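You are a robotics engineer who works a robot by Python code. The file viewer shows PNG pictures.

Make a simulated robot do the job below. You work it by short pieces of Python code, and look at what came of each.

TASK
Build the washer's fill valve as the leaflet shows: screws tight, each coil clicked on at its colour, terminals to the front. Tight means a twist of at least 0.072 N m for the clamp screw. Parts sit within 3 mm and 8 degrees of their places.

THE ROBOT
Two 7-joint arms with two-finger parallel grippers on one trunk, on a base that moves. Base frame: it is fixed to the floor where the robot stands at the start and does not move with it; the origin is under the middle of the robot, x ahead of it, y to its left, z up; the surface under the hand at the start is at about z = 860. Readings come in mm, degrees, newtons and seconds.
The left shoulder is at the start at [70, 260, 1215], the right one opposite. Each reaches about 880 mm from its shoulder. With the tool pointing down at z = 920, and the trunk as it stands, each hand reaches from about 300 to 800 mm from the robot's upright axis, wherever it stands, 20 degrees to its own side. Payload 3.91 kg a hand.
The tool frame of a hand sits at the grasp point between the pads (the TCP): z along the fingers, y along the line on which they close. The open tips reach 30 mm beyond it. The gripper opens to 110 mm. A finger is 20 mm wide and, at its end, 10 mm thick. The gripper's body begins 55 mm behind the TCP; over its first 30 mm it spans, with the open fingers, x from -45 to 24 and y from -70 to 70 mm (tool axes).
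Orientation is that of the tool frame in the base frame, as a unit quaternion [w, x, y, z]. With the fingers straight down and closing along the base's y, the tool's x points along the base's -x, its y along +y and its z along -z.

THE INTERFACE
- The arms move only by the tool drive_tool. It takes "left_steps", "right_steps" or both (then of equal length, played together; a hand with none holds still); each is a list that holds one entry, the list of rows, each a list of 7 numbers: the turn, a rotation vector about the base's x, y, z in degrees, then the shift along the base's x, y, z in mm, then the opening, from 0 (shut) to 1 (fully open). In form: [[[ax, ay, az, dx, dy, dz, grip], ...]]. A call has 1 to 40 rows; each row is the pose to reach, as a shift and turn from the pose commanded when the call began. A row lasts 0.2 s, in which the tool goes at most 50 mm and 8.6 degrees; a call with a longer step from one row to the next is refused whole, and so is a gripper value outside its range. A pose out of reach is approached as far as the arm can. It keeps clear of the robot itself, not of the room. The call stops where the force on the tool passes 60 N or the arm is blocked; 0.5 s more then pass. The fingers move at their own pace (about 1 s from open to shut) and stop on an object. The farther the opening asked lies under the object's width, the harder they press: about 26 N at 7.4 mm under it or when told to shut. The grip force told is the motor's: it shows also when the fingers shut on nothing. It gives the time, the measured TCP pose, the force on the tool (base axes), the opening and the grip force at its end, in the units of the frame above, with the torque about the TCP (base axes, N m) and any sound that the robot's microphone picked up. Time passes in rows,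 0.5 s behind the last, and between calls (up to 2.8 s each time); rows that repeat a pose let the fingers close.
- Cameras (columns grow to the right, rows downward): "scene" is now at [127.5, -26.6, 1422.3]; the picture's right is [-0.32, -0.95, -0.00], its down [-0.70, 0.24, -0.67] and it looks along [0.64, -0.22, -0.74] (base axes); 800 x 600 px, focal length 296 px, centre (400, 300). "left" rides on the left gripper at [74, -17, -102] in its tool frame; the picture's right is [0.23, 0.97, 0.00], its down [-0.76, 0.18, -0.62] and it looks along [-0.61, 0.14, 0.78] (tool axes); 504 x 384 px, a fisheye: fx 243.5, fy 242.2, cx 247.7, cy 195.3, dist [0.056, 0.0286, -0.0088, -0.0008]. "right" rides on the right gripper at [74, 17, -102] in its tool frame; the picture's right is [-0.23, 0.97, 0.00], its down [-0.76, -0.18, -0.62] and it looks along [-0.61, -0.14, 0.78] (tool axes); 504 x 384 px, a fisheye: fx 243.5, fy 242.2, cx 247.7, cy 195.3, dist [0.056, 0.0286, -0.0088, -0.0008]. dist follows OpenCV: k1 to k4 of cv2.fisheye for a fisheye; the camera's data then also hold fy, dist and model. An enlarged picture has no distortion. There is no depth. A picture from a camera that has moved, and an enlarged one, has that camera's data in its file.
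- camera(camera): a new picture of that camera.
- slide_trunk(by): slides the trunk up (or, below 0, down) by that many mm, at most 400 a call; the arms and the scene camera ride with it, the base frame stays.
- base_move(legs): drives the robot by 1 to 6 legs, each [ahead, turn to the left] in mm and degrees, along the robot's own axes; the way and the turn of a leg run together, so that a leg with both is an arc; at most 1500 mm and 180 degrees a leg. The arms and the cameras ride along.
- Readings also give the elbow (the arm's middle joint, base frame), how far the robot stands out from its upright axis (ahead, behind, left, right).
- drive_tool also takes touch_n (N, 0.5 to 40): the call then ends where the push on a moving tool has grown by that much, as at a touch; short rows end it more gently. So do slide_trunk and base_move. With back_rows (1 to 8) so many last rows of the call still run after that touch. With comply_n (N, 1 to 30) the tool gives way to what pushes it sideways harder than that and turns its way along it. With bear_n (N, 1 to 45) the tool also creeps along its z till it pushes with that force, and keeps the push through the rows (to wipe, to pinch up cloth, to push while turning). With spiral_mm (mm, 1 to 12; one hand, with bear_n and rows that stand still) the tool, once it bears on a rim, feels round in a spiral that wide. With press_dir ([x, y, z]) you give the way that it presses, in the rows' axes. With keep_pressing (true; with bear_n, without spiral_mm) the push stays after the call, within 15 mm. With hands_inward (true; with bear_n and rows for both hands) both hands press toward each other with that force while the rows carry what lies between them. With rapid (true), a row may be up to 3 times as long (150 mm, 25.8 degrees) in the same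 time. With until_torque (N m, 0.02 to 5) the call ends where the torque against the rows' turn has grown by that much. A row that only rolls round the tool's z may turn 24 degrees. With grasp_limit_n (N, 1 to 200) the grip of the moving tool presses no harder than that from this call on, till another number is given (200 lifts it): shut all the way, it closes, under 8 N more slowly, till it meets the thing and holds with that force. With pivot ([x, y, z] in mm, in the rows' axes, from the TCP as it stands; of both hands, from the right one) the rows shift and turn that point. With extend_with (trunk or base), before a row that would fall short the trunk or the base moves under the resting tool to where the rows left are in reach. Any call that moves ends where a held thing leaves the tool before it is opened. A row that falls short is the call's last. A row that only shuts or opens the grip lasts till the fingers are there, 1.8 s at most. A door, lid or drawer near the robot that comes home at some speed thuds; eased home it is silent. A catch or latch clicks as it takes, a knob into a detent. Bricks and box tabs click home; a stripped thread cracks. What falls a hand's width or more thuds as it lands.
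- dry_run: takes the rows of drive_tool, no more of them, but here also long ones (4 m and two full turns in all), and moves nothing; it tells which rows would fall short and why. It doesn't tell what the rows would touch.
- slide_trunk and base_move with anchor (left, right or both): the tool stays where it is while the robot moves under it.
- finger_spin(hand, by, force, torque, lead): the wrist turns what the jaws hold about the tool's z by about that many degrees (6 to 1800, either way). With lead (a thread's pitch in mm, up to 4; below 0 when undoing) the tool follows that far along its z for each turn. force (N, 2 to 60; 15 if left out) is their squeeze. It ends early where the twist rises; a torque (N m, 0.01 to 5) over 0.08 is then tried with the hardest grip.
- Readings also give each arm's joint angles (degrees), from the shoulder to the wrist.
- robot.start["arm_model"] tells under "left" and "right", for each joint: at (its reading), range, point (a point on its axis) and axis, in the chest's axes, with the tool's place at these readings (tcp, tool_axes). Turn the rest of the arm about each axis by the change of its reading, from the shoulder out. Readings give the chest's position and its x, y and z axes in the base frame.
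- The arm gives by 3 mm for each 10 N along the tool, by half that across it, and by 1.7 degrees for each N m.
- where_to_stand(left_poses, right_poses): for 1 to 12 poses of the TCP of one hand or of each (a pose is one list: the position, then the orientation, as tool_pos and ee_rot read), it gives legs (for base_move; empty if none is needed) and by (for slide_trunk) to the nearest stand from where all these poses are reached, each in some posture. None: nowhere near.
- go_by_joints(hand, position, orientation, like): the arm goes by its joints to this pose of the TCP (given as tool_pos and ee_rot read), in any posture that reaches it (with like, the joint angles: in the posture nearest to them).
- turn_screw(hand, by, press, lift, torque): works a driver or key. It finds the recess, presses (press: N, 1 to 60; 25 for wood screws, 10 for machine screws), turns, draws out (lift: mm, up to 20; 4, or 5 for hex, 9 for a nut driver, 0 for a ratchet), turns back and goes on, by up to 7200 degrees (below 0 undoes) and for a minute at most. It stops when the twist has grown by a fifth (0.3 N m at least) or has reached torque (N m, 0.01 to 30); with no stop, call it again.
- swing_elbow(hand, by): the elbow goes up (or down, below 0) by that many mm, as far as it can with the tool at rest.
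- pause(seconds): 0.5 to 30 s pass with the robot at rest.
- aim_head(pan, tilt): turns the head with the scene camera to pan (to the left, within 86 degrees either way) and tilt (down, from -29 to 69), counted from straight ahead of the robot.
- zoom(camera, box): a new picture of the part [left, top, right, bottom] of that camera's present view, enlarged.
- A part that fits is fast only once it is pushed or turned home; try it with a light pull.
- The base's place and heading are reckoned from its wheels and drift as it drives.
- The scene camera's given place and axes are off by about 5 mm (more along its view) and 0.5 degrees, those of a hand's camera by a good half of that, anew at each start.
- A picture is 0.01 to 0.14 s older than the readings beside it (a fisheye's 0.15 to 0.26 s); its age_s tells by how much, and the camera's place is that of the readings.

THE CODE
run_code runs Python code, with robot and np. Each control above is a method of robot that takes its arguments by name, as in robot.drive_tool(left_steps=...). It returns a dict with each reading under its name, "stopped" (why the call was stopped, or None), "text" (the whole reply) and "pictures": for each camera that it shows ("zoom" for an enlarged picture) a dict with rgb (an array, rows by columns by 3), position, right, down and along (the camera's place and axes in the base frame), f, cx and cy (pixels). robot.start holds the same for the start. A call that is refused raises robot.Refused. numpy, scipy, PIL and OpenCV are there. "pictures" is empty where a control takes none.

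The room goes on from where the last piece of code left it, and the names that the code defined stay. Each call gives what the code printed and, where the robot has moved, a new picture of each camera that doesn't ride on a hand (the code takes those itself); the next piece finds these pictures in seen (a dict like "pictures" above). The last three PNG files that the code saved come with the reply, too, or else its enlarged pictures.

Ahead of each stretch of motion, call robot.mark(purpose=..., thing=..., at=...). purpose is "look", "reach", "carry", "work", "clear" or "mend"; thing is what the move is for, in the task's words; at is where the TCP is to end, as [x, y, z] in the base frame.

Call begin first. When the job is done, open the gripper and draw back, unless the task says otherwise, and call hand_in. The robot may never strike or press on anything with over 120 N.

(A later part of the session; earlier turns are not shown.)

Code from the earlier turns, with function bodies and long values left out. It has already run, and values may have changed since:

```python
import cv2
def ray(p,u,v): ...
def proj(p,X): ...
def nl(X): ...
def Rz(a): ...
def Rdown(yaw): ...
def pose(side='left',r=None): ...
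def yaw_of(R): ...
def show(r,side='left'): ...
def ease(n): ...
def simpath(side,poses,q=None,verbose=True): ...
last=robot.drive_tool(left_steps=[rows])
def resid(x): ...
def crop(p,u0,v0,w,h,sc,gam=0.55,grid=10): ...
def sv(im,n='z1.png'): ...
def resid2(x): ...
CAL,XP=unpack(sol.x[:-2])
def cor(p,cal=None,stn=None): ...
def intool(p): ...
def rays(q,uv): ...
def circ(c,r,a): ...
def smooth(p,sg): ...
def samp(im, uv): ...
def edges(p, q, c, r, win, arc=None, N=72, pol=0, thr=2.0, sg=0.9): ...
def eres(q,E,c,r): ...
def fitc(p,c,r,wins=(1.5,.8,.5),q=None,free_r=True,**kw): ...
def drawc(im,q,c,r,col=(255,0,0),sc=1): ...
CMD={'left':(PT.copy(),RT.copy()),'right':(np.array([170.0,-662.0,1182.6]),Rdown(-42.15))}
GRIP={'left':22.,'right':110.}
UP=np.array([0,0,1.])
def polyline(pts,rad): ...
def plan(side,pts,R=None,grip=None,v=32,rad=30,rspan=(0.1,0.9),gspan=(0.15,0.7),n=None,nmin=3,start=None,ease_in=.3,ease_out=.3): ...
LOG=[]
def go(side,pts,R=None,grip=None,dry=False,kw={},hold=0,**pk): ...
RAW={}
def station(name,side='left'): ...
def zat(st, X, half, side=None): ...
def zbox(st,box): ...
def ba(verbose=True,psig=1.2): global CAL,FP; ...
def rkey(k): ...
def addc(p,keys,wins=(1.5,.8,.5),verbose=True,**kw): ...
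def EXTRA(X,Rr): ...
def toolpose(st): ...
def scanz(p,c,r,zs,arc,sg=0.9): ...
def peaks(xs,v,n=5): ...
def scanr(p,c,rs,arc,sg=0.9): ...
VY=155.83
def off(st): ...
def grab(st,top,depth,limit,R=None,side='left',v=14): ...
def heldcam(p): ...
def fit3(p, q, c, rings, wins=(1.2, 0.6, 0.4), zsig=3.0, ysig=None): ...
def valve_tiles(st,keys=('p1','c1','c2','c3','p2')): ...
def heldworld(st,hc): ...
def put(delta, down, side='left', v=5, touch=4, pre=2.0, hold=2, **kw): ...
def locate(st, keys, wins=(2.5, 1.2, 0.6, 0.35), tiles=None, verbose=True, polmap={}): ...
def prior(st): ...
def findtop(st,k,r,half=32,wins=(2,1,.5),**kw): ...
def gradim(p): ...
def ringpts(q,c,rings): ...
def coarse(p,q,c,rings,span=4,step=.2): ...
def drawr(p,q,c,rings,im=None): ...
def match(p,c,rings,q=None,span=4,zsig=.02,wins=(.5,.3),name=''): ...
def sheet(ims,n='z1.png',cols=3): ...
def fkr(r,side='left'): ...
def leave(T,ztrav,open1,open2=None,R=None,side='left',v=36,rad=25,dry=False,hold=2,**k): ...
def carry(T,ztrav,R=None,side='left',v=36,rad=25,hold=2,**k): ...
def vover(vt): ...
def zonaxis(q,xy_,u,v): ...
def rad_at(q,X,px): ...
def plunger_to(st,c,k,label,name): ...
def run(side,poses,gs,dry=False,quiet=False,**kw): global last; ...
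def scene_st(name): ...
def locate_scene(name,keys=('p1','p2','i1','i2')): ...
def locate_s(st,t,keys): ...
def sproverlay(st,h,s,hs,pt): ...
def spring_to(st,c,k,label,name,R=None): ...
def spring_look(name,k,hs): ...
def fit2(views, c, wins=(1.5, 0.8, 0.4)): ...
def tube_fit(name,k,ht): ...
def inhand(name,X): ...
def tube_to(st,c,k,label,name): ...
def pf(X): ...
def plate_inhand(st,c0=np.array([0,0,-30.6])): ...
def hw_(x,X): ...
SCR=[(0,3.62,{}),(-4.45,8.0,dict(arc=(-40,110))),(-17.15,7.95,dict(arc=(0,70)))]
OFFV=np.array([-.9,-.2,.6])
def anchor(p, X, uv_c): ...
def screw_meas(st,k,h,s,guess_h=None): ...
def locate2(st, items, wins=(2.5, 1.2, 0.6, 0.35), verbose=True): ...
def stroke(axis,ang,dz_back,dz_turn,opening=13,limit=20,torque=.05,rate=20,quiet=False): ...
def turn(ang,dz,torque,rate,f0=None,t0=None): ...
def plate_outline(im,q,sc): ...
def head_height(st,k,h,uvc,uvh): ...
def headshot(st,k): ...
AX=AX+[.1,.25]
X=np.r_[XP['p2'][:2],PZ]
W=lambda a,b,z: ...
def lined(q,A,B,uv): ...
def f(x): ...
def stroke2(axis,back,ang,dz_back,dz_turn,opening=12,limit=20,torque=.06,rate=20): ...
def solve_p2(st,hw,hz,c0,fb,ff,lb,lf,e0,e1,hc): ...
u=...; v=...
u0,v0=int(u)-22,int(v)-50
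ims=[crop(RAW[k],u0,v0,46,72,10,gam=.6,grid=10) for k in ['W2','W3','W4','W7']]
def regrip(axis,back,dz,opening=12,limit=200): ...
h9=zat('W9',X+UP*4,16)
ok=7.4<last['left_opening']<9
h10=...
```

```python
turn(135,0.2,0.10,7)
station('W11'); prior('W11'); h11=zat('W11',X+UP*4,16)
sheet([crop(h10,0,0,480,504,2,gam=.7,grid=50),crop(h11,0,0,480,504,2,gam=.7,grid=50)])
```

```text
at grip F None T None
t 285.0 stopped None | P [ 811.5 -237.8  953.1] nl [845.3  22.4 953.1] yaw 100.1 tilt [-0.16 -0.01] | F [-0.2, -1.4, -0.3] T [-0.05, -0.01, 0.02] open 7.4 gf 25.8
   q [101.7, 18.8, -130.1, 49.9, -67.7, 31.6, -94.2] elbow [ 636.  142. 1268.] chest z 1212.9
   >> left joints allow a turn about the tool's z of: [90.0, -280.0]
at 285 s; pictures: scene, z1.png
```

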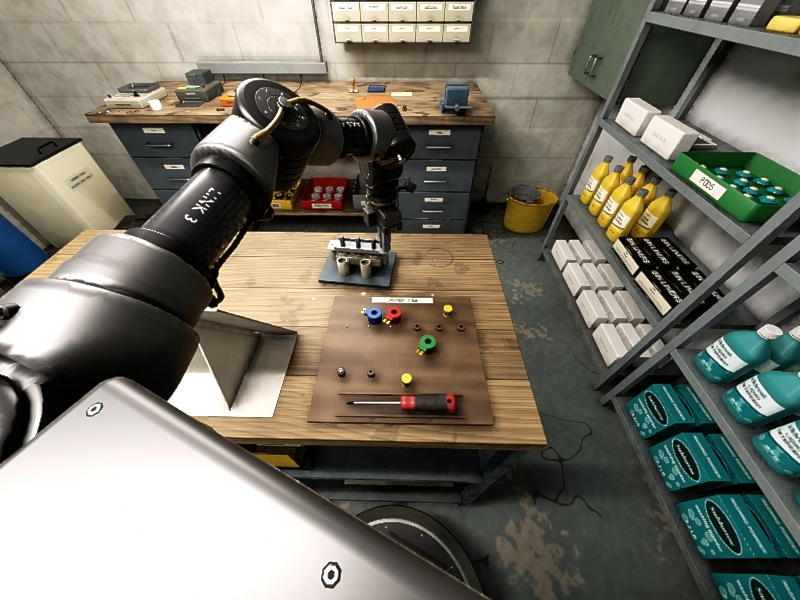

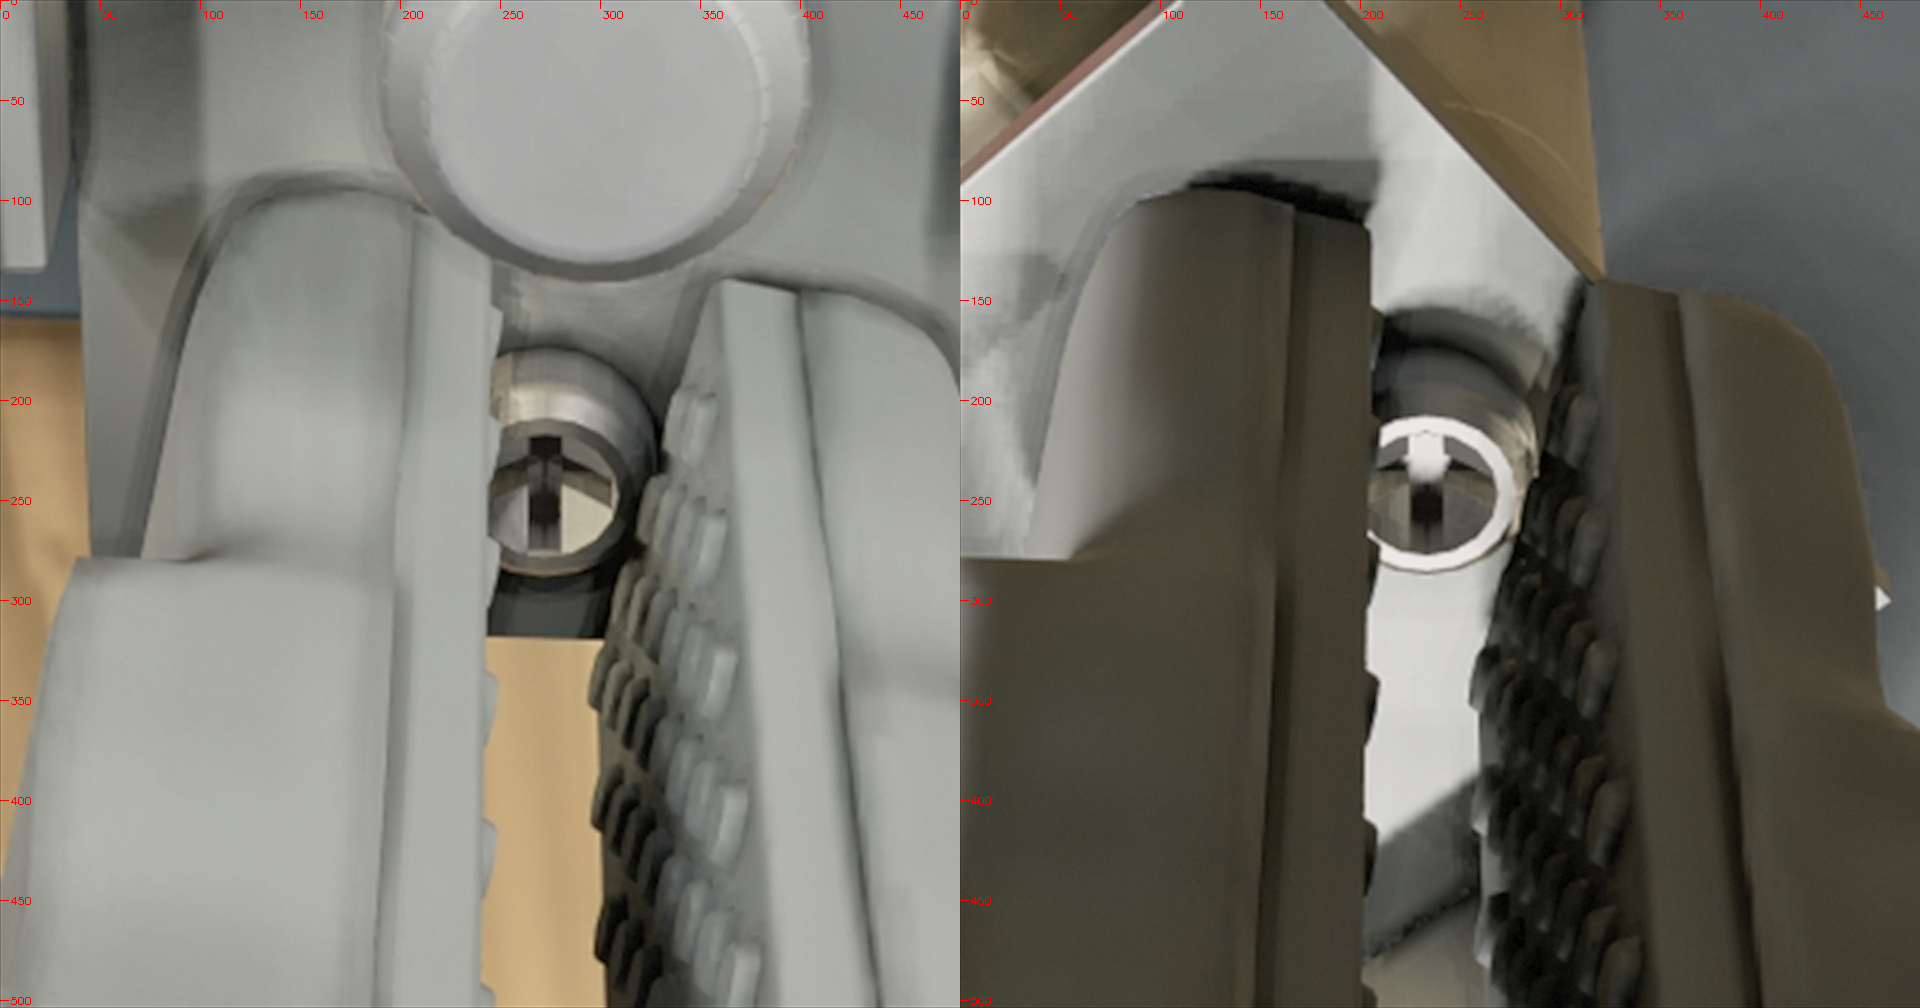

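```python
print([l.get('sound') for l in LOG[-8:]], list(last.keys()))
robot.mark(purpose='work',thing='first clamp screw: turn it in',at=[812.5,-238.7,953])
regrip(AX,225,-0.1)
station('W12'); prior('W12'); h12=zat('W12',X+UP*4,16)
if 7.0<last['left_opening']<9:
    turn(290,0.3,0.09,10)
    station('W13'); prior('W13'); h13=zat('W13',X+UP*4,16)
    sheet([crop(h12,0,0,480,504,2,gam=.7,grid=50),crop(h13,0,0,480,504,2,gam=.7,grid=50)])
else: sv(crop(h12,0,0,480,504,2,gam=.7,grid=50))
```

```text
[None, None, None, None, None, None, None, None] ['stopped', 'text', 'time', 'left_tool_pos', 'left_ee_rot', 'left_force', 'left_ft_torque', 'left_opening', 'left_grip_force', 'left_joint angles', 'left_elbow', 'right_tool_pos', 'right_ee_rot', 'right_force', 'right_ft_torque', 'right_opening', 'right_grip_force', 'right_joint angles', 'right_elbow', "left joints allow a turn about the tool's z of", 'trunk travel left (down, up)', 'robot x, y, heading', 'stands out', 'chest position', 'chest axes', 'head pan, tilt', 'pictures']
t 289.3 stopped None | P [ 811.4 -237.8  952.9] nl [845.2  22.4 952.9] yaw -35.2 tilt [0.07 0.22] | F [-0.8, -0.3, 2.4] T [0.0, 0.04, -0.04] open 7.5 gf 26.0
   q [98.8, 18.9, -121.5, 44.9, -75.3, 25.9, 124.0] elbow [ 638.  142. 1255.] chest z 1213.7
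   >> left joints allow a turn about the tool's z of: [310.0, -50.0]
stopped after 67.3 deg
at grip F None T None
t 292.6 stopped stopped in row 13 (left hand): the torque grew by the amount asked; the commanded pose is now the measured one | P [ 811.4 -237.8  953. ] nl [845.2  22.4 953. ] yaw -102.2 tilt [0.11 0.23] | F [-0.2, -0.1, 0.0] T [0.0, 0.02, -0.04] open 7.7 gf 25.9
   q [102.2, 18.4, -131.6, 50.3, -66.9, 32.4, 64.1] elbow [ 633.  143. 1269.] chest z 1213.3
   >> left joints allow a turn about the tool's z of: [250.0, -120.0] / stopped in row 13 (left hand): the torque grew by the amount asked; the commanded pose is now the measured one
at 293 s; pictures: scene, z1.png
```

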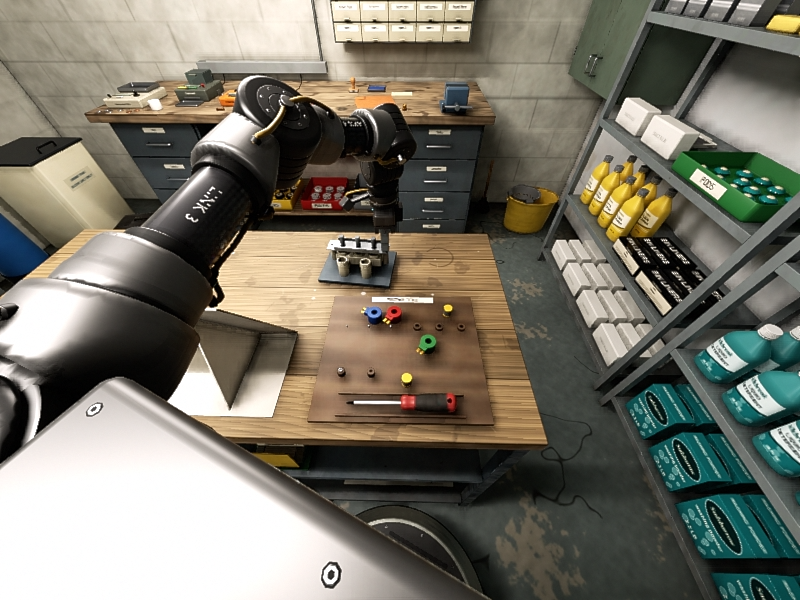

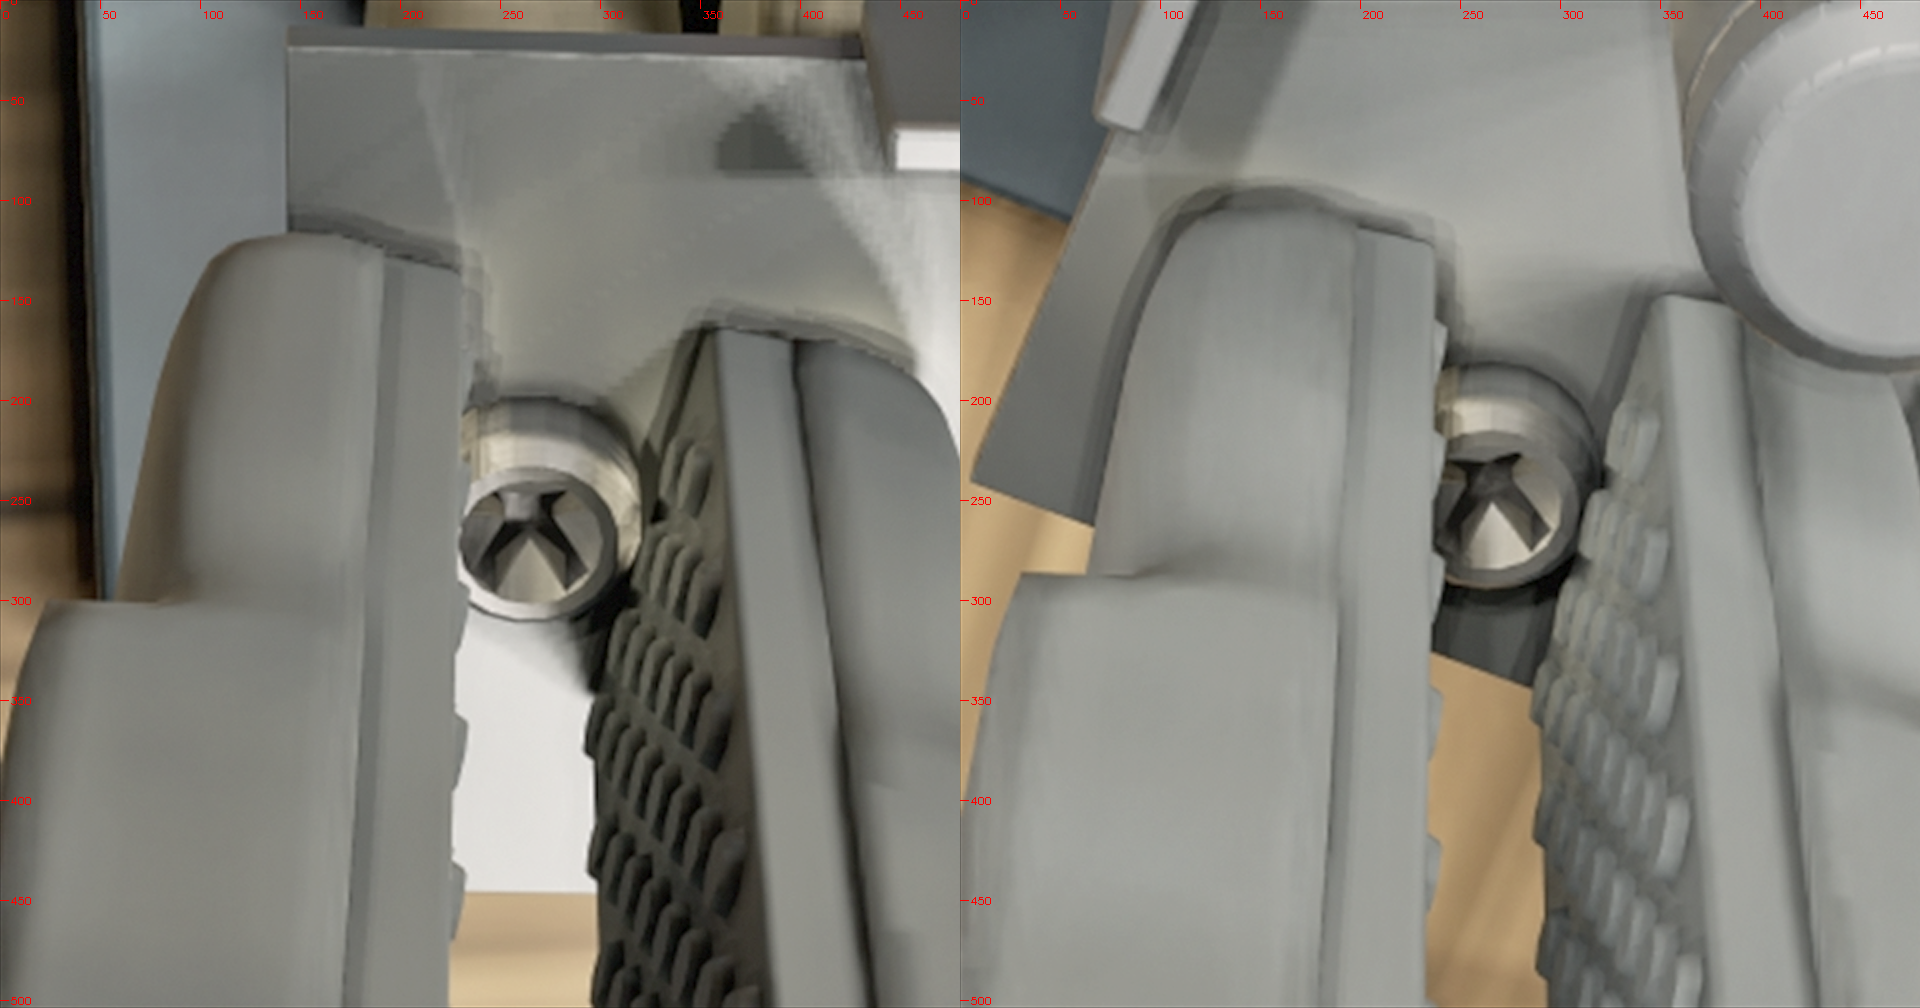

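```python
def headrect(p,uv,sc=40,half=5.2,ztool=26.5):
    q=cor(p); P,R=toolpose(p['st']); d=ray(q,*uv); o=q['position']
    t=((P+R[:,2]*ztool-o)@R[:,2])/(d@R[:,2]); C=o+t*d
    g=np.arange(-half,half,1/sc); A,B=np.meshgrid(g,g)
    pts=C+A.reshape(-1,1)*R[:,1]-B.reshape(-1,1)*R[:,0]
    m=proj(q,pts).reshape(A.shape+(2,)).astype(np.float32)-.5
    im=cv2.remap(p['rgb'],m[...,0],m[...,1],cv2.INTER_CUBIC); im=(255*(im/255.)**.6).astype(np.uint8)
    n=im.shape[0]//2
    for a in range(0,360,15):
        r0=4.2 if a%45 else 3.7
        cv2.line(im,(int(n+r0*sc*np.cos(np.radians(a))),int(n+r0*sc*np.sin(np.radians(a)))),(int(n+5*sc*np.cos(np.radians(a))),int(n+5*sc*np.sin(np.radians(a)))),(255,0,0),1,cv2.LINE_AA)
    cv2.circle(im,(n,n),int(3.62*sc),(0,255,0),1,cv2.LINE_AA)
    return im
sheet([headrect(h9,(268,272)),headrect(h11,(235,247)),headrect(h12,(269,271.5)),headrect(h13,(270.5,255.5))],cols=4)
```

```text
at 293 s; pictures: z1.png
```

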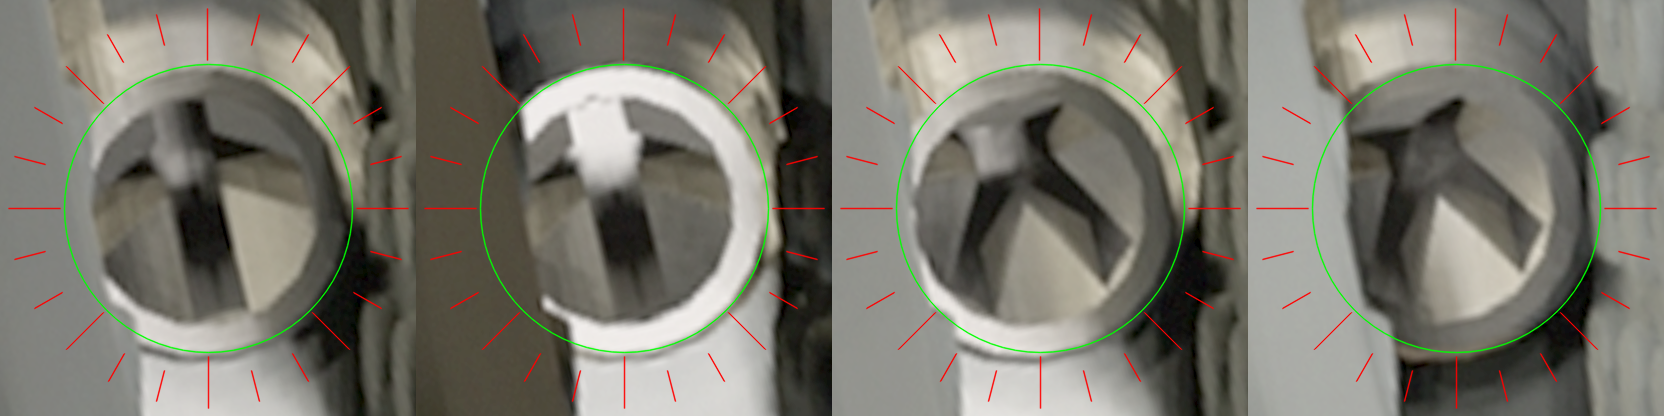

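```python
robot.mark(purpose='work',thing='first clamp screw: tighten it',at=[812.5,-238.7,953])
turn(24,0,0.12,2.5)
station('W14'); prior('W14'); h14=zat('W14',X+UP*4,16)
sv(crop(h14,0,0,504,504,2,gam=.7,grid=50))
```

```text
at grip F None T None
t 296.2 stopped None | P [ 811.3 -238.   953.1] nl [845.2  22.1 953.1] yaw -126.0 tilt [-0.05  0.36] | F [-0.6, 0.1, 1.3] T [0.0, -0.02, 0.09] open 8.1 gf 26.1
   q [101.6, 18.2, -130.6, 49.3, -68.0, 31.9, 39.5] elbow [ 638.  144. 1269.] chest z 1214.0
   >> left joints allow a turn about the tool's z of: [220.0, -140.0]
at 296 s; pictures: scene, z1.png
```

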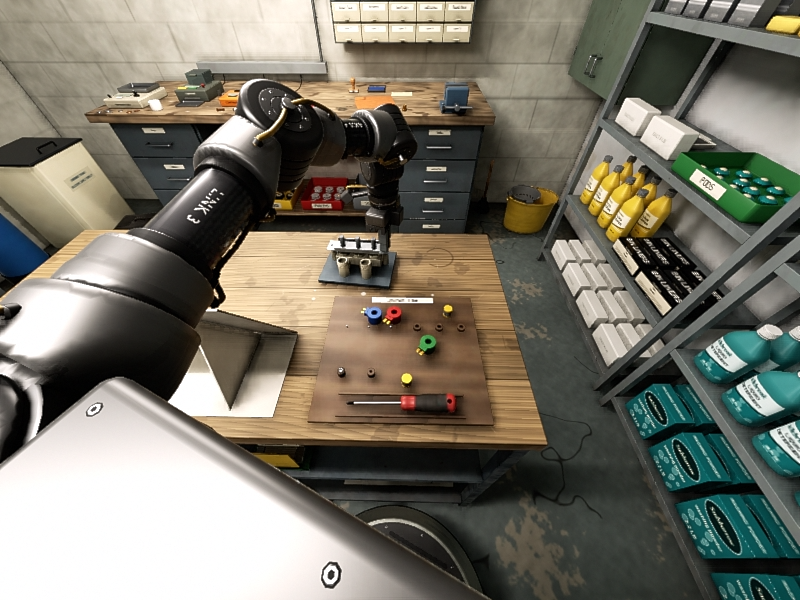

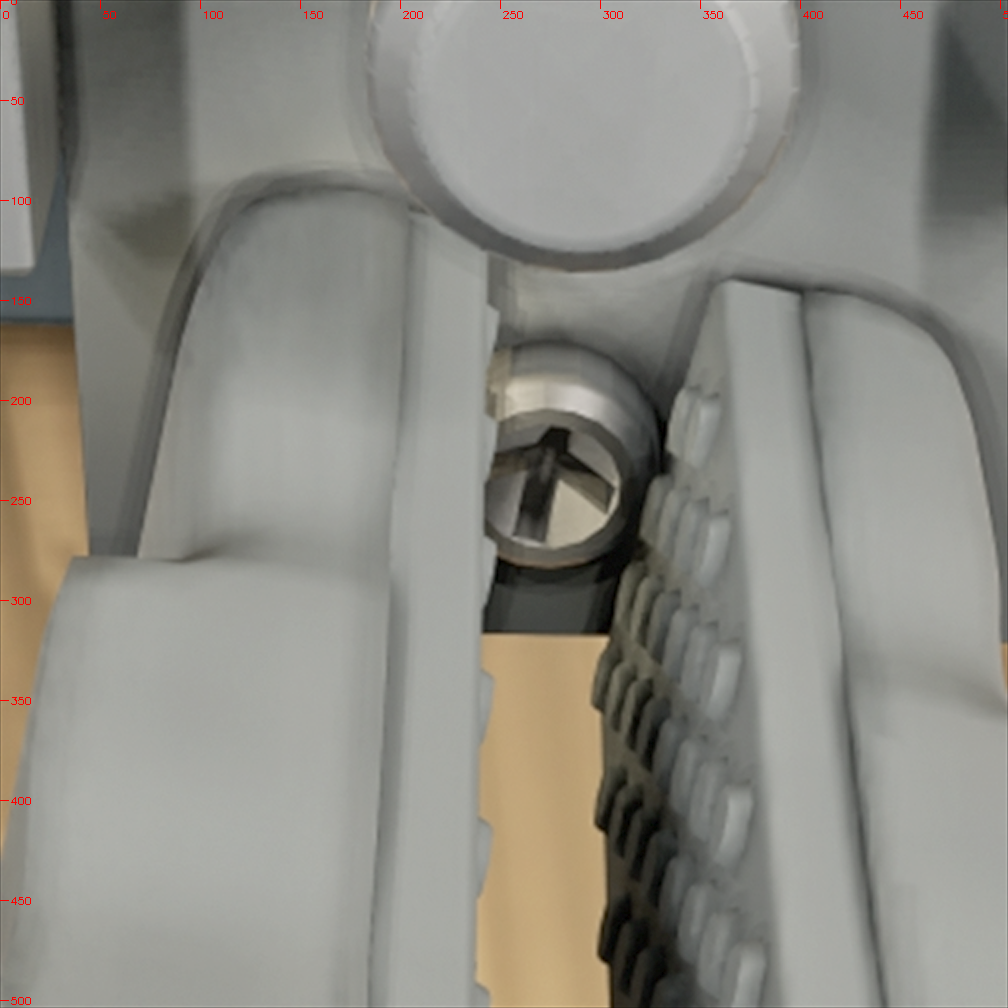

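```python
r=robot.camera(camera='left'); print(r['text'][:400])
r=robot.pause(seconds=1.0); print(r['text'][:400])
Ts=[r['left_ft_torque'][2]]
for i in range(5):
    r=robot.pause(seconds=0.5); Ts.append(r['left_ft_torque'][2])
print(Ts,np.mean(Ts))
sheet([headrect(h13,(270.5,255.5)),headrect(h14,(277,244))])
```

```text
taken
time: 297.2
left_tool_pos: [811.3, -238.1, 953.1]
left_ee_rot: [-0.004, 0.891, 0.453, 0.001]
left_force: [-0.2, 0.0, 0.6]
left_mean force: [-0.47, 0.29, 0.34]
left_ft_torque: [0.01, 0.0, 0.01]
left_opening: 8.1
left_grip_force: 25.5
left_joint angles: [101.6, 18.2, -130.7, 49.3, -68.0, 31.9, 39.3]
left_elbow: [651.7, -58.6, 1268.7]
right_tool_pos: [169.3, -662.7, 1181.8]
right_ee_rot: [0.0, 0.359,
[0.01, -0.01, 0.01, 0.02, 0.02, 0.0] 0.008333333333333333
at 300 s; pictures: scene, z1.png
```

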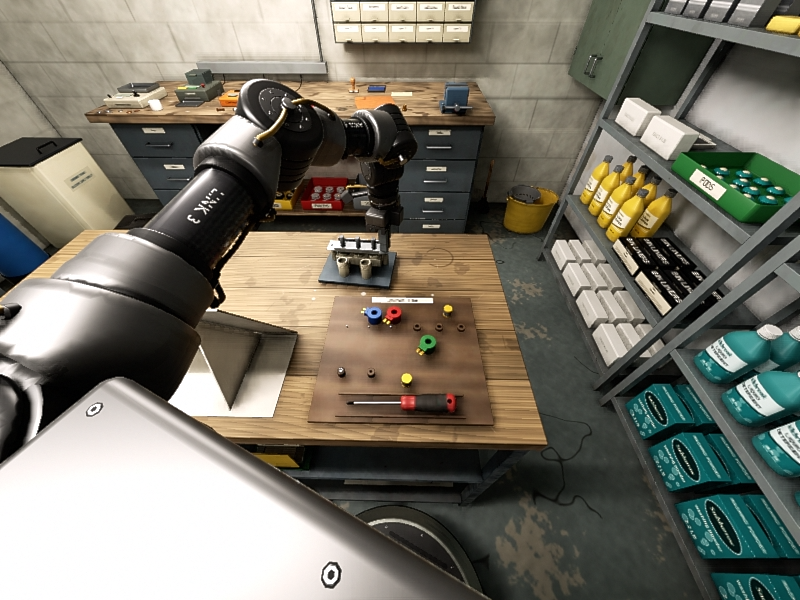

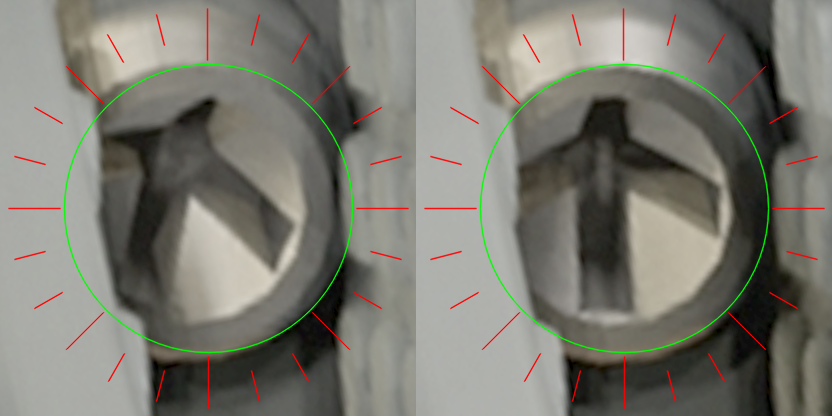

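```python
def twist(ang,rate,torque):
    P1,R1=CMD['left']; n=int(np.ceil(ang/rate))
    poses=[(P1,Rz(-ang*(i+1)/n)@R1) for i in range(n)]
    run('left',poses,[0]*n,until_torque=torque,quiet=True)
    if last['stopped']:
        d=(yaw_of(R1)-yaw_of(pose()[1])+180)%360-180; CMD['left']=(P1,Rz(-d)@R1); print('stopped after',round(d,1))
    show(last)
twist(36,4,0.10)
station('W15'); prior('W15'); h15=zat('W15',X+UP*4,16)
sv(crop(h15,0,0,504,504,2,gam=.7,grid=50))
```

```text
stopped after 35.9
t 303.1 stopped stopped in row 9 (left hand): the torque grew by the amount asked; the commanded pose is now the measured one | P [ 811.4 -237.7  953.1] nl [845.2  22.5 953.1] yaw -162.1 tilt [0.1  0.13] | F [-0.2, 0.7, -0.3] T [0.02, 0.05, -0.02] open 8.0 gf 26.0
   q [102.9, 18.4, -133.2, 51.5, -65.3, 33.1, 5.9] elbow [ 633.  146. 1272.] chest z 1211.7
   >> left joints allow a turn about the tool's z of: [190.0, -180.0] / stopped in row 9 (left hand): the torque grew by the amount asked; the commanded pose is now the measured one
at 303 s; pictures: scene, z1.png
```

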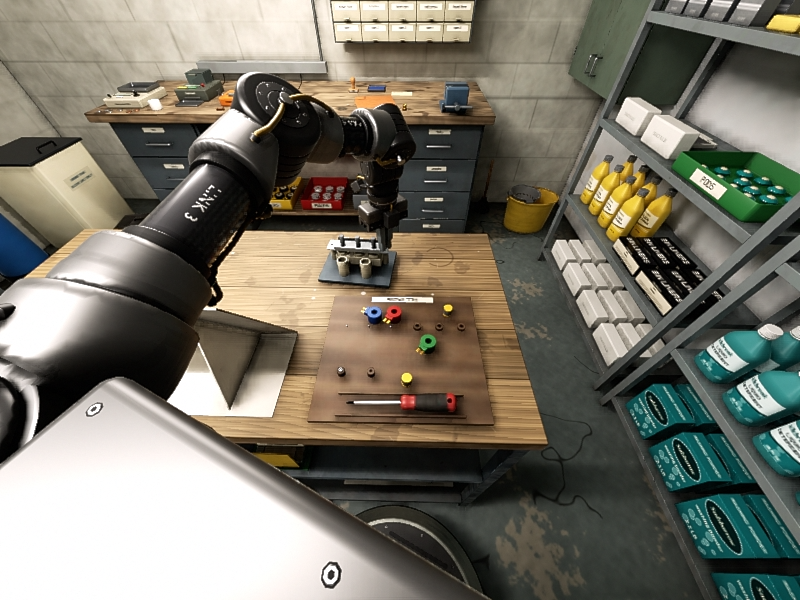

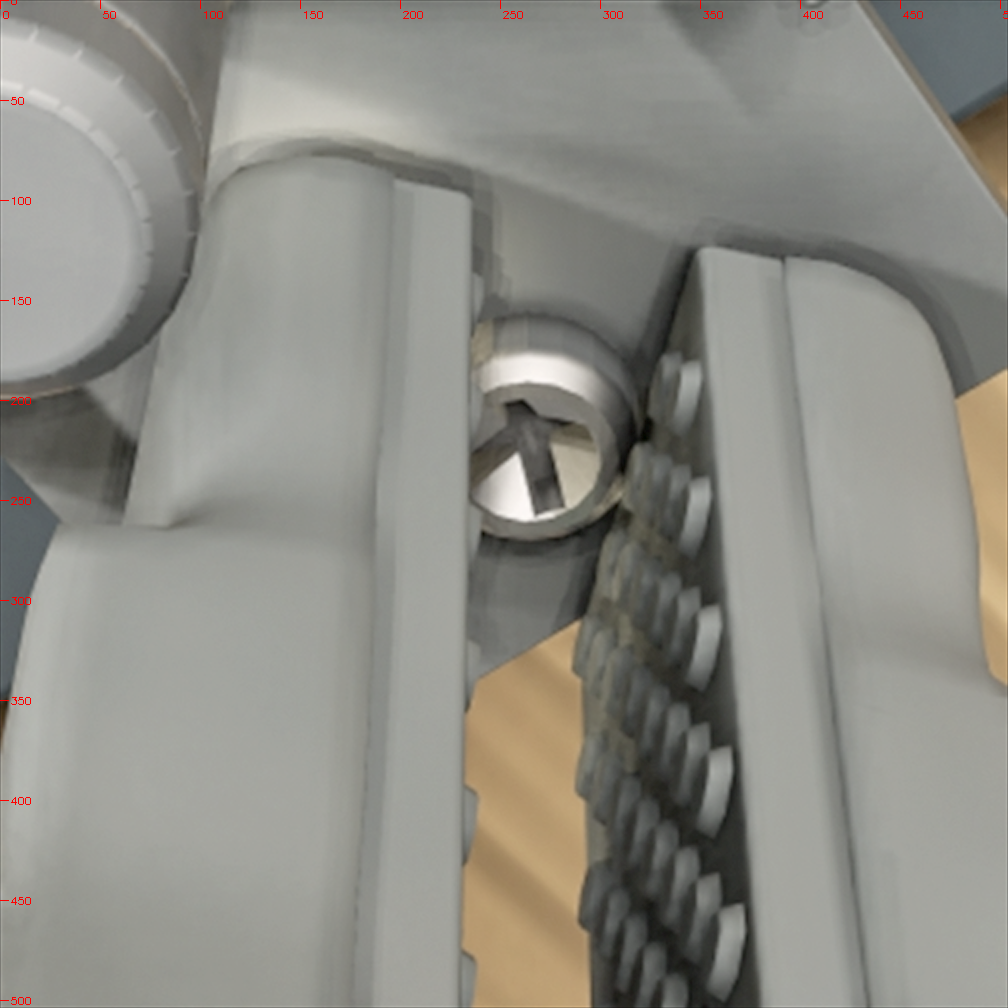

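```python
print(SCR, XP.keys()); print(XP['scrA'], OFFV)
topA=np.array([514.4,-66.1,885.35])
leave(topA+UP*39,1008,12,13.5,R=Rdown(VY),dry=True)
```

```text
[(0, 3.62, {}), (-4.45, 8.0, {'arc': (-40, 110)}), (-17.15, 7.95, {'arc': (0, 70)})] dict_keys(['a', 'b', 'blue', 'c', 'c1', 'c2', 'd', 'diaA', 'diaB', 'diaC', 'filtA', 'filtB', 'green', 'h1', 'h2', 'h3', 'hL', 'hR', 'i1', 'i2', 'p1', 'red', 'scrA', 'scrB', 'tubeA', 'tubeB', 'tubeC', 'c3', 'p2', 'plA', 'plB', 'plC', 'sprB', 'sprA', 'sprC'])
[514.4  -66.1  885.35] [-0.9 -0.2  0.6]
dry: left hand would fall short: row 15, 16, 17, 18, 19 (row 15: joint 3, 4 at its end (1 is at the shoulder); short by 6.0 mm and 1.0 degrees; another posture of the arm reaches the last pose; with extend_with the robot looks for a place from which the rows are in reach)
at 303 s; pictures: scene
```

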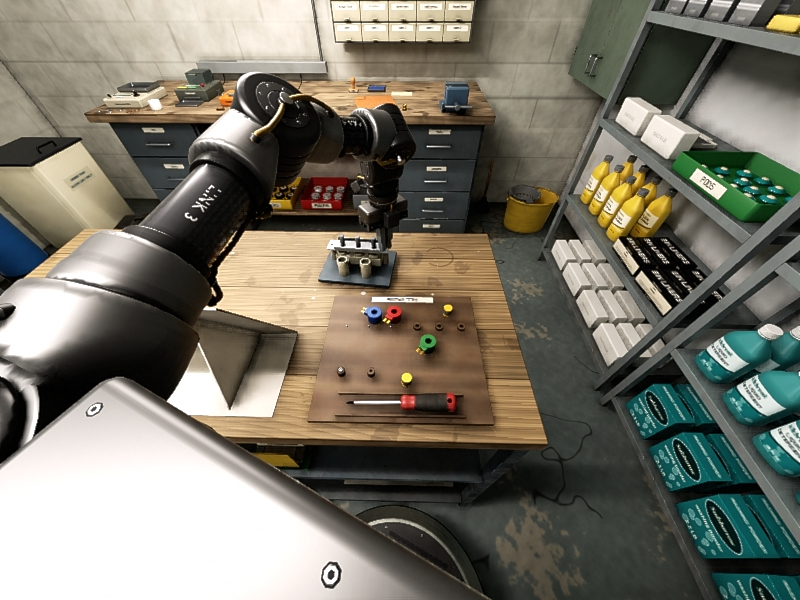

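```python
def leave2(pts,open1,open2=None,R=None,side='left',v=36,rad=25,dry=False,hold=2,sim=False,**k):
    P0,R0=CMD[side]; g=GRIP[side]; GRIP[side]=open1
    k.setdefault('gspan',(.3,.75)); k.setdefault('rspan',(.2,.85)); k.setdefault('ease_out',.4)
    poses,gs=plan(side,pts,R,grip=open2 or open1,v=v,rad=rad,**k)
    GRIP[side]=g
    if sim: return simpath(side,poses)
    return run(side,[(P0,R0)]+poses+[poses[-1]]*hold,[open1]+gs+[gs[-1]]*hold,dry=dry)
P0=CMD['left'][0]
pts=[np.r_[P0[:2],1004],np.array([700,-173,990.]),np.r_[topA[:2]+np.array([8,-5]),942],topA+UP*39]
leave2(pts,12,13.5,R=Rdown(VY),dry=True,rad=20)
leave2(pts,12,13.5,R=Rdown(VY),sim=True,rad=20)
print(nl(topA), robot.start['arm_model']['left'].keys())
```

```text
dry: every row is in reach
0 [847.  22. 956.] e 0.0 [ 103.   18. -134.   51.  -65.   34.    5.] elb [ 634.  142. 1273.]
3 [837.  24. 999.] e 0.0 [ 108.   20. -132.   56.  -69.   34.    6.] elb [ 629.  155. 1306.]
6 [743.  45. 993.] e 0.0 [ 114.   33. -126.   91.  -67.   20.   15.] elb [ 623.  241. 1330.]
9 [645.  66. 972.] e 0.0 [ 115.   39. -125.  117.  -65.   10.   17.] elb [ 616.  283. 1329.]
12 [559.  84. 952.] e 0.0 [ 114.   40. -125.  136.  -64.   -0.   18.] elb [ 618.  286. 1321.]
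15 [515.  94. 932.] e 0.0 [ 111.   37. -126.  144.  -63.   -8.   28.] elb [ 626.  269. 1307.]
17 [510.  95. 924.] e 0.0 [ 109.   37. -126.  145.  -63.  -10.   29.] elb [ 629.  264. 1299.]
[509.9   94.76 885.35] dict_keys(['at', 'range', 'point', 'axis', 'slides', 'tcp', 'tool_axes'])
at 303 s; pictures: scene
```

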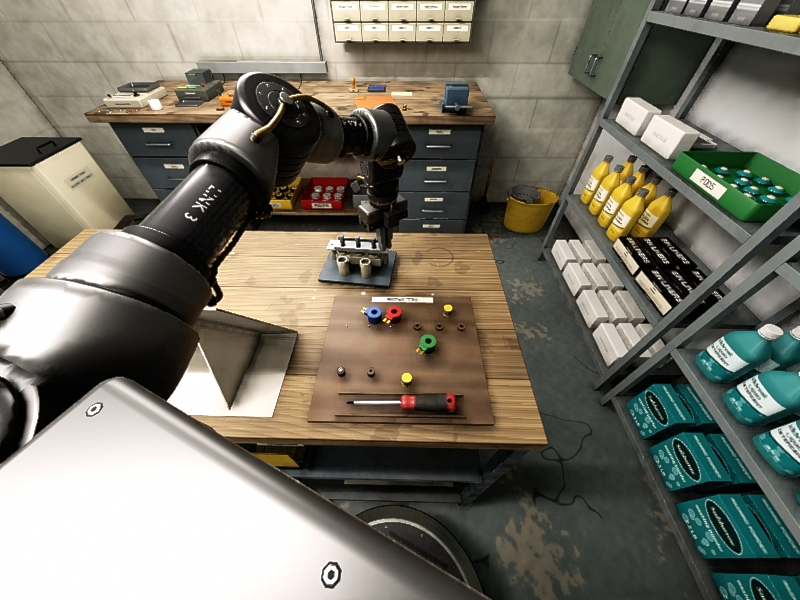

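```python
robot.mark(purpose='reach',thing='second clamp screw',at=(topA+UP*26).round(1).tolist())
leave2(pts,12,13.5,R=Rdown(VY),rad=20)
station('A1'); prior('A1'); hA=zat('A1',topA,36)
c,im=match(hA,topA,SCR,span=4,name='scrA'); print(off('A1'), 'inhand',inhand('A1',c))
sv(im)
```

```text
t 307.8 stopped None | P [514.6 -66.6 923.8] nl [510.2  94.3 923.8] yaw 156.2 tilt [0.36 0.04] | F [0.3, 1.0, 0.7] T [0.03, 0.02, -0.01] open 13.7 gf 0.1
   q [119.9, 26.8, -146.5, 143.8, -43.3, -12.8, 26.1] elbow [ 614.  219. 1364.] chest z 1213.1
   >> left joints allow a turn about the tool's z of: [190.0, -140.0]
   cmd [514.4  -66.1  924.35] meas-cmd [ 0.2  -0.5  -0.55]
scrA [512.89 -67.64 885.35] d [-1.51 -1.54  0.  ] {'n': 133, 'ok': 82, 'rms': 0.72}
[-0.3  -0.38  0.11] inhand [  0.69   1.65 -39.11]
at 308 s; pictures: scene, z1.png
```

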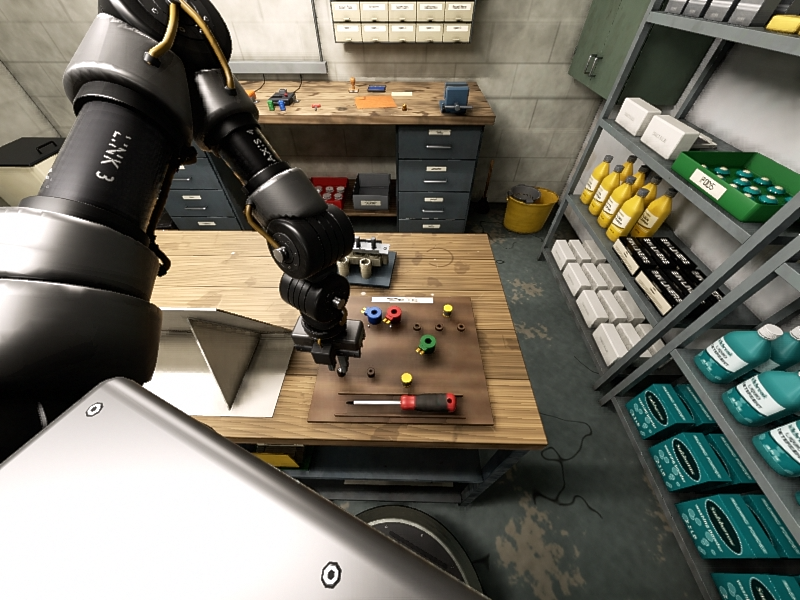

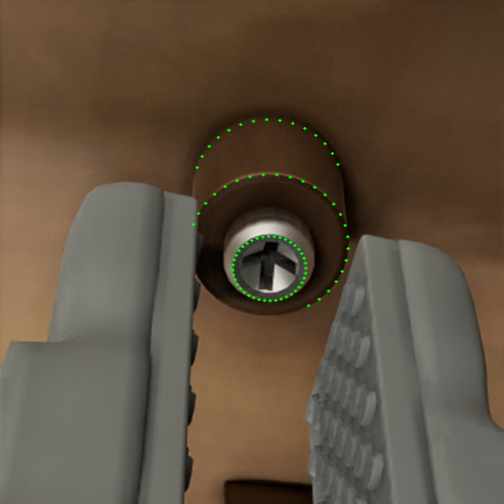

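```python
grab('A1',c,3.9,20,v=8)
station('A2'); prior('A2'); hA2=zat('A2',c,36)
c2_,im=match(hA2,c,[(0,3.62,{})],span=2,name='scrA held'); print(off('A2'),'inhand',inhand('A2',c2_))
sv(im)
P0=CMD['left'][0]; T=np.r_[XP['p1'][:2],968]-OFFV
ptsC=[np.r_[P0[:2],940],np.array([700,-88,985.]),np.r_[T[:2]-np.array([70,-8]),1003],np.r_[T[:2],1003],T]
go('left',ptsC,v=36,rad=14,ease_out=.4,hold=2,dry=True)
```

```text
t 309.5 stopped None | P [512.2 -67.1 912.9] nl [508.1  93.1 912.9] yaw 156.3 tilt [0.25 0.07] | F [-0.3, -0.2, 4.5] T [-0.09, 0.06, -0.01] open 7.8 gf 20.0
   q [114.4, 30.2, -139.6, 143.5, -50.6, -13.9, 27.3] elbow [ 625.  231. 1327.] chest z 1211.0
   >> left joints allow a turn about the tool's z of: [200.0, -140.0]
   cmd [513.2  -67.26 911.34] meas-cmd [-1.    0.16  1.56]
scrA held [513.71 -67.87 885.35] d [ 0.82 -0.23  0.  ] {'n': 64, 'ok': 31, 'rms': 0.8}
[-0.41  0.08  1.06] inhand [ -1.     0.34 -27.05]
dry: every row is in reach
at 310 s; pictures: scene, z1.png
```

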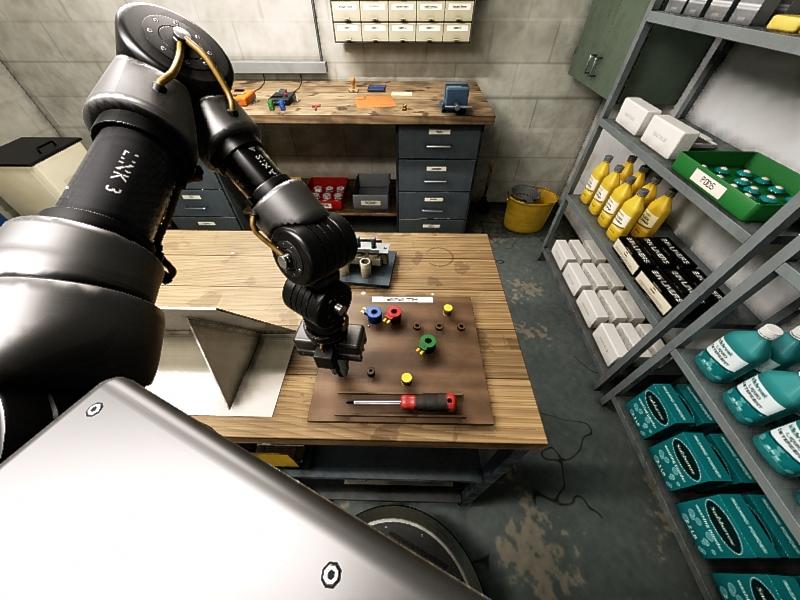

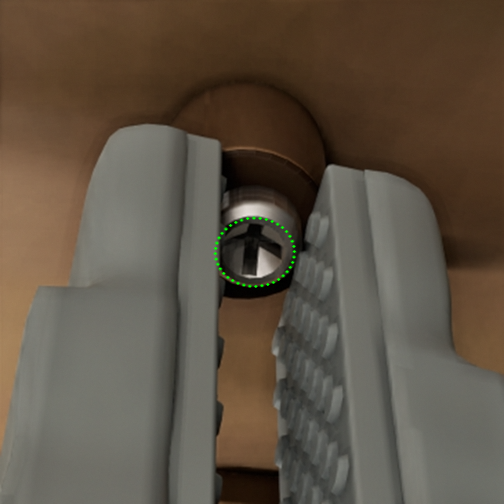

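```python
print(h13['f'],hA2['f'],hA['f'])
scene_st('A2s'); s=zat('A2s',c,14); hA2z=zat('A2',c,16)
sheet([crop(s,0,0,s['rgb'].shape[1],s['rgb'].shape[0],900/s['rgb'].shape[1],gam=.6,grid=50),crop(hA2z,0,0,480,480,2,gam=.7,grid=50)])
print(s['rgb'].shape,hA2z['f'])
```

```text
1880.2 1651.7 1635.6
(600, 800, 3) 1880.2
at 310 s; pictures: z1.png
```

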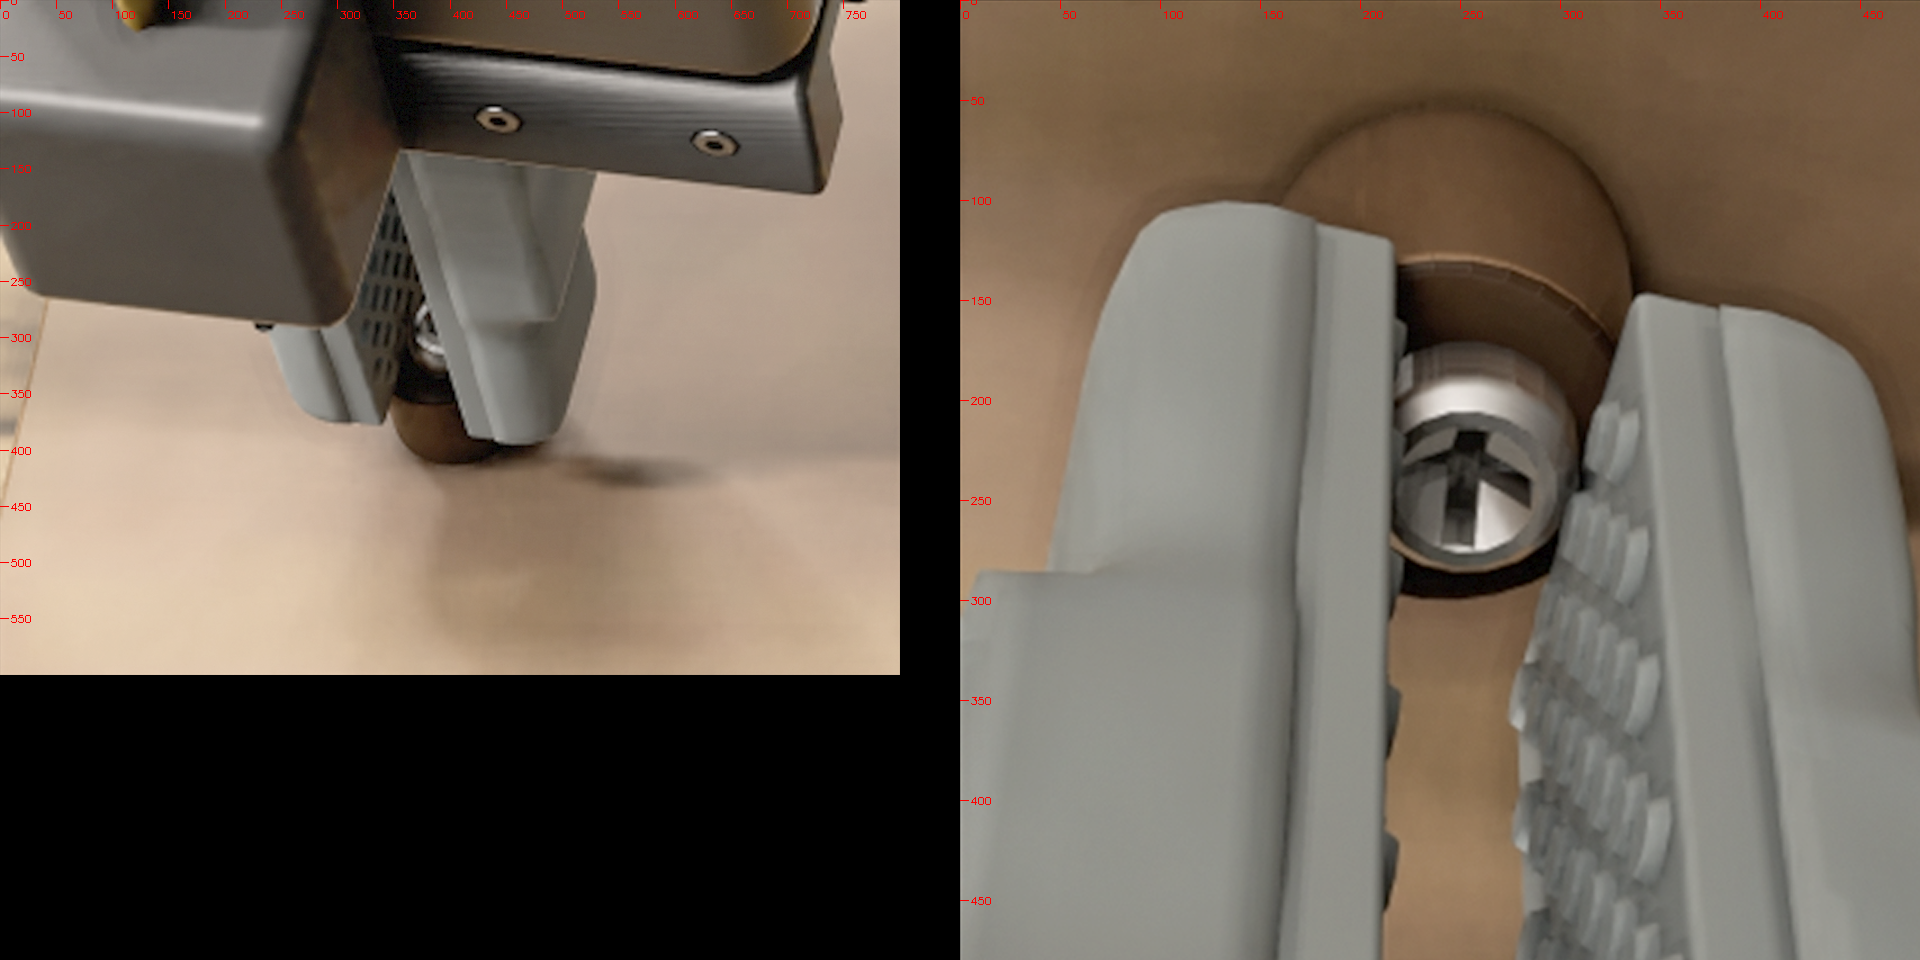

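```python
sv(crop(s,300,220,180,200,5,gam=.6,grid=20))
P,R=toolpose('A2'); q=cor(hA2z)
# fingertip inner corner as seen by the hand camera, on the pad plane
d=ray(q,340,147); o=q['position']; t=((P+R[:,1]*3.9-o)@R[:,1])/(d@R[:,1]); print('corner on y=3.9',R.T@(o+t*d-P))
for zt in (30,31,32):
    t=((P+R[:,2]*zt-o)@R[:,2])/(d@R[:,2]); print(zt,R.T@(o+t*d-P))
d2=ray(q,252,245)
for zt in (26,27,28,29):
    t=((P+R[:,2]*zt-o)@R[:,2])/(d2@R[:,2]); print('head',zt,R.T@(o+t*d2-P))
qs=cor(s); print(proj(qs,[P+R@np.array(v) for v in [(-10,3.9,30),(-10,-3.9,30),(0,0,26),(0,0,27),(1,0,26)]]))
```

```text
corner on y=3.9 [13.22  3.9  23.25]
30 [ 9.78  5.12 30.  ]
31 [ 9.27  5.3  31.  ]
32 [ 8.76  5.48 32.  ]
head 26 [ 1.79 -0.17 26.  ]
head 27 [ 1.21 -0.03 27.  ]
head 28 [ 0.62  0.12 28.  ]
head 29 [ 0.03  0.26 29.  ]
[[415.24 386.52]
 [353.39 379.49]
 [399.82 294.26]
 [401.02 298.15]
 [401.84 287.  ]]
at 310 s; pictures: z1.png
```

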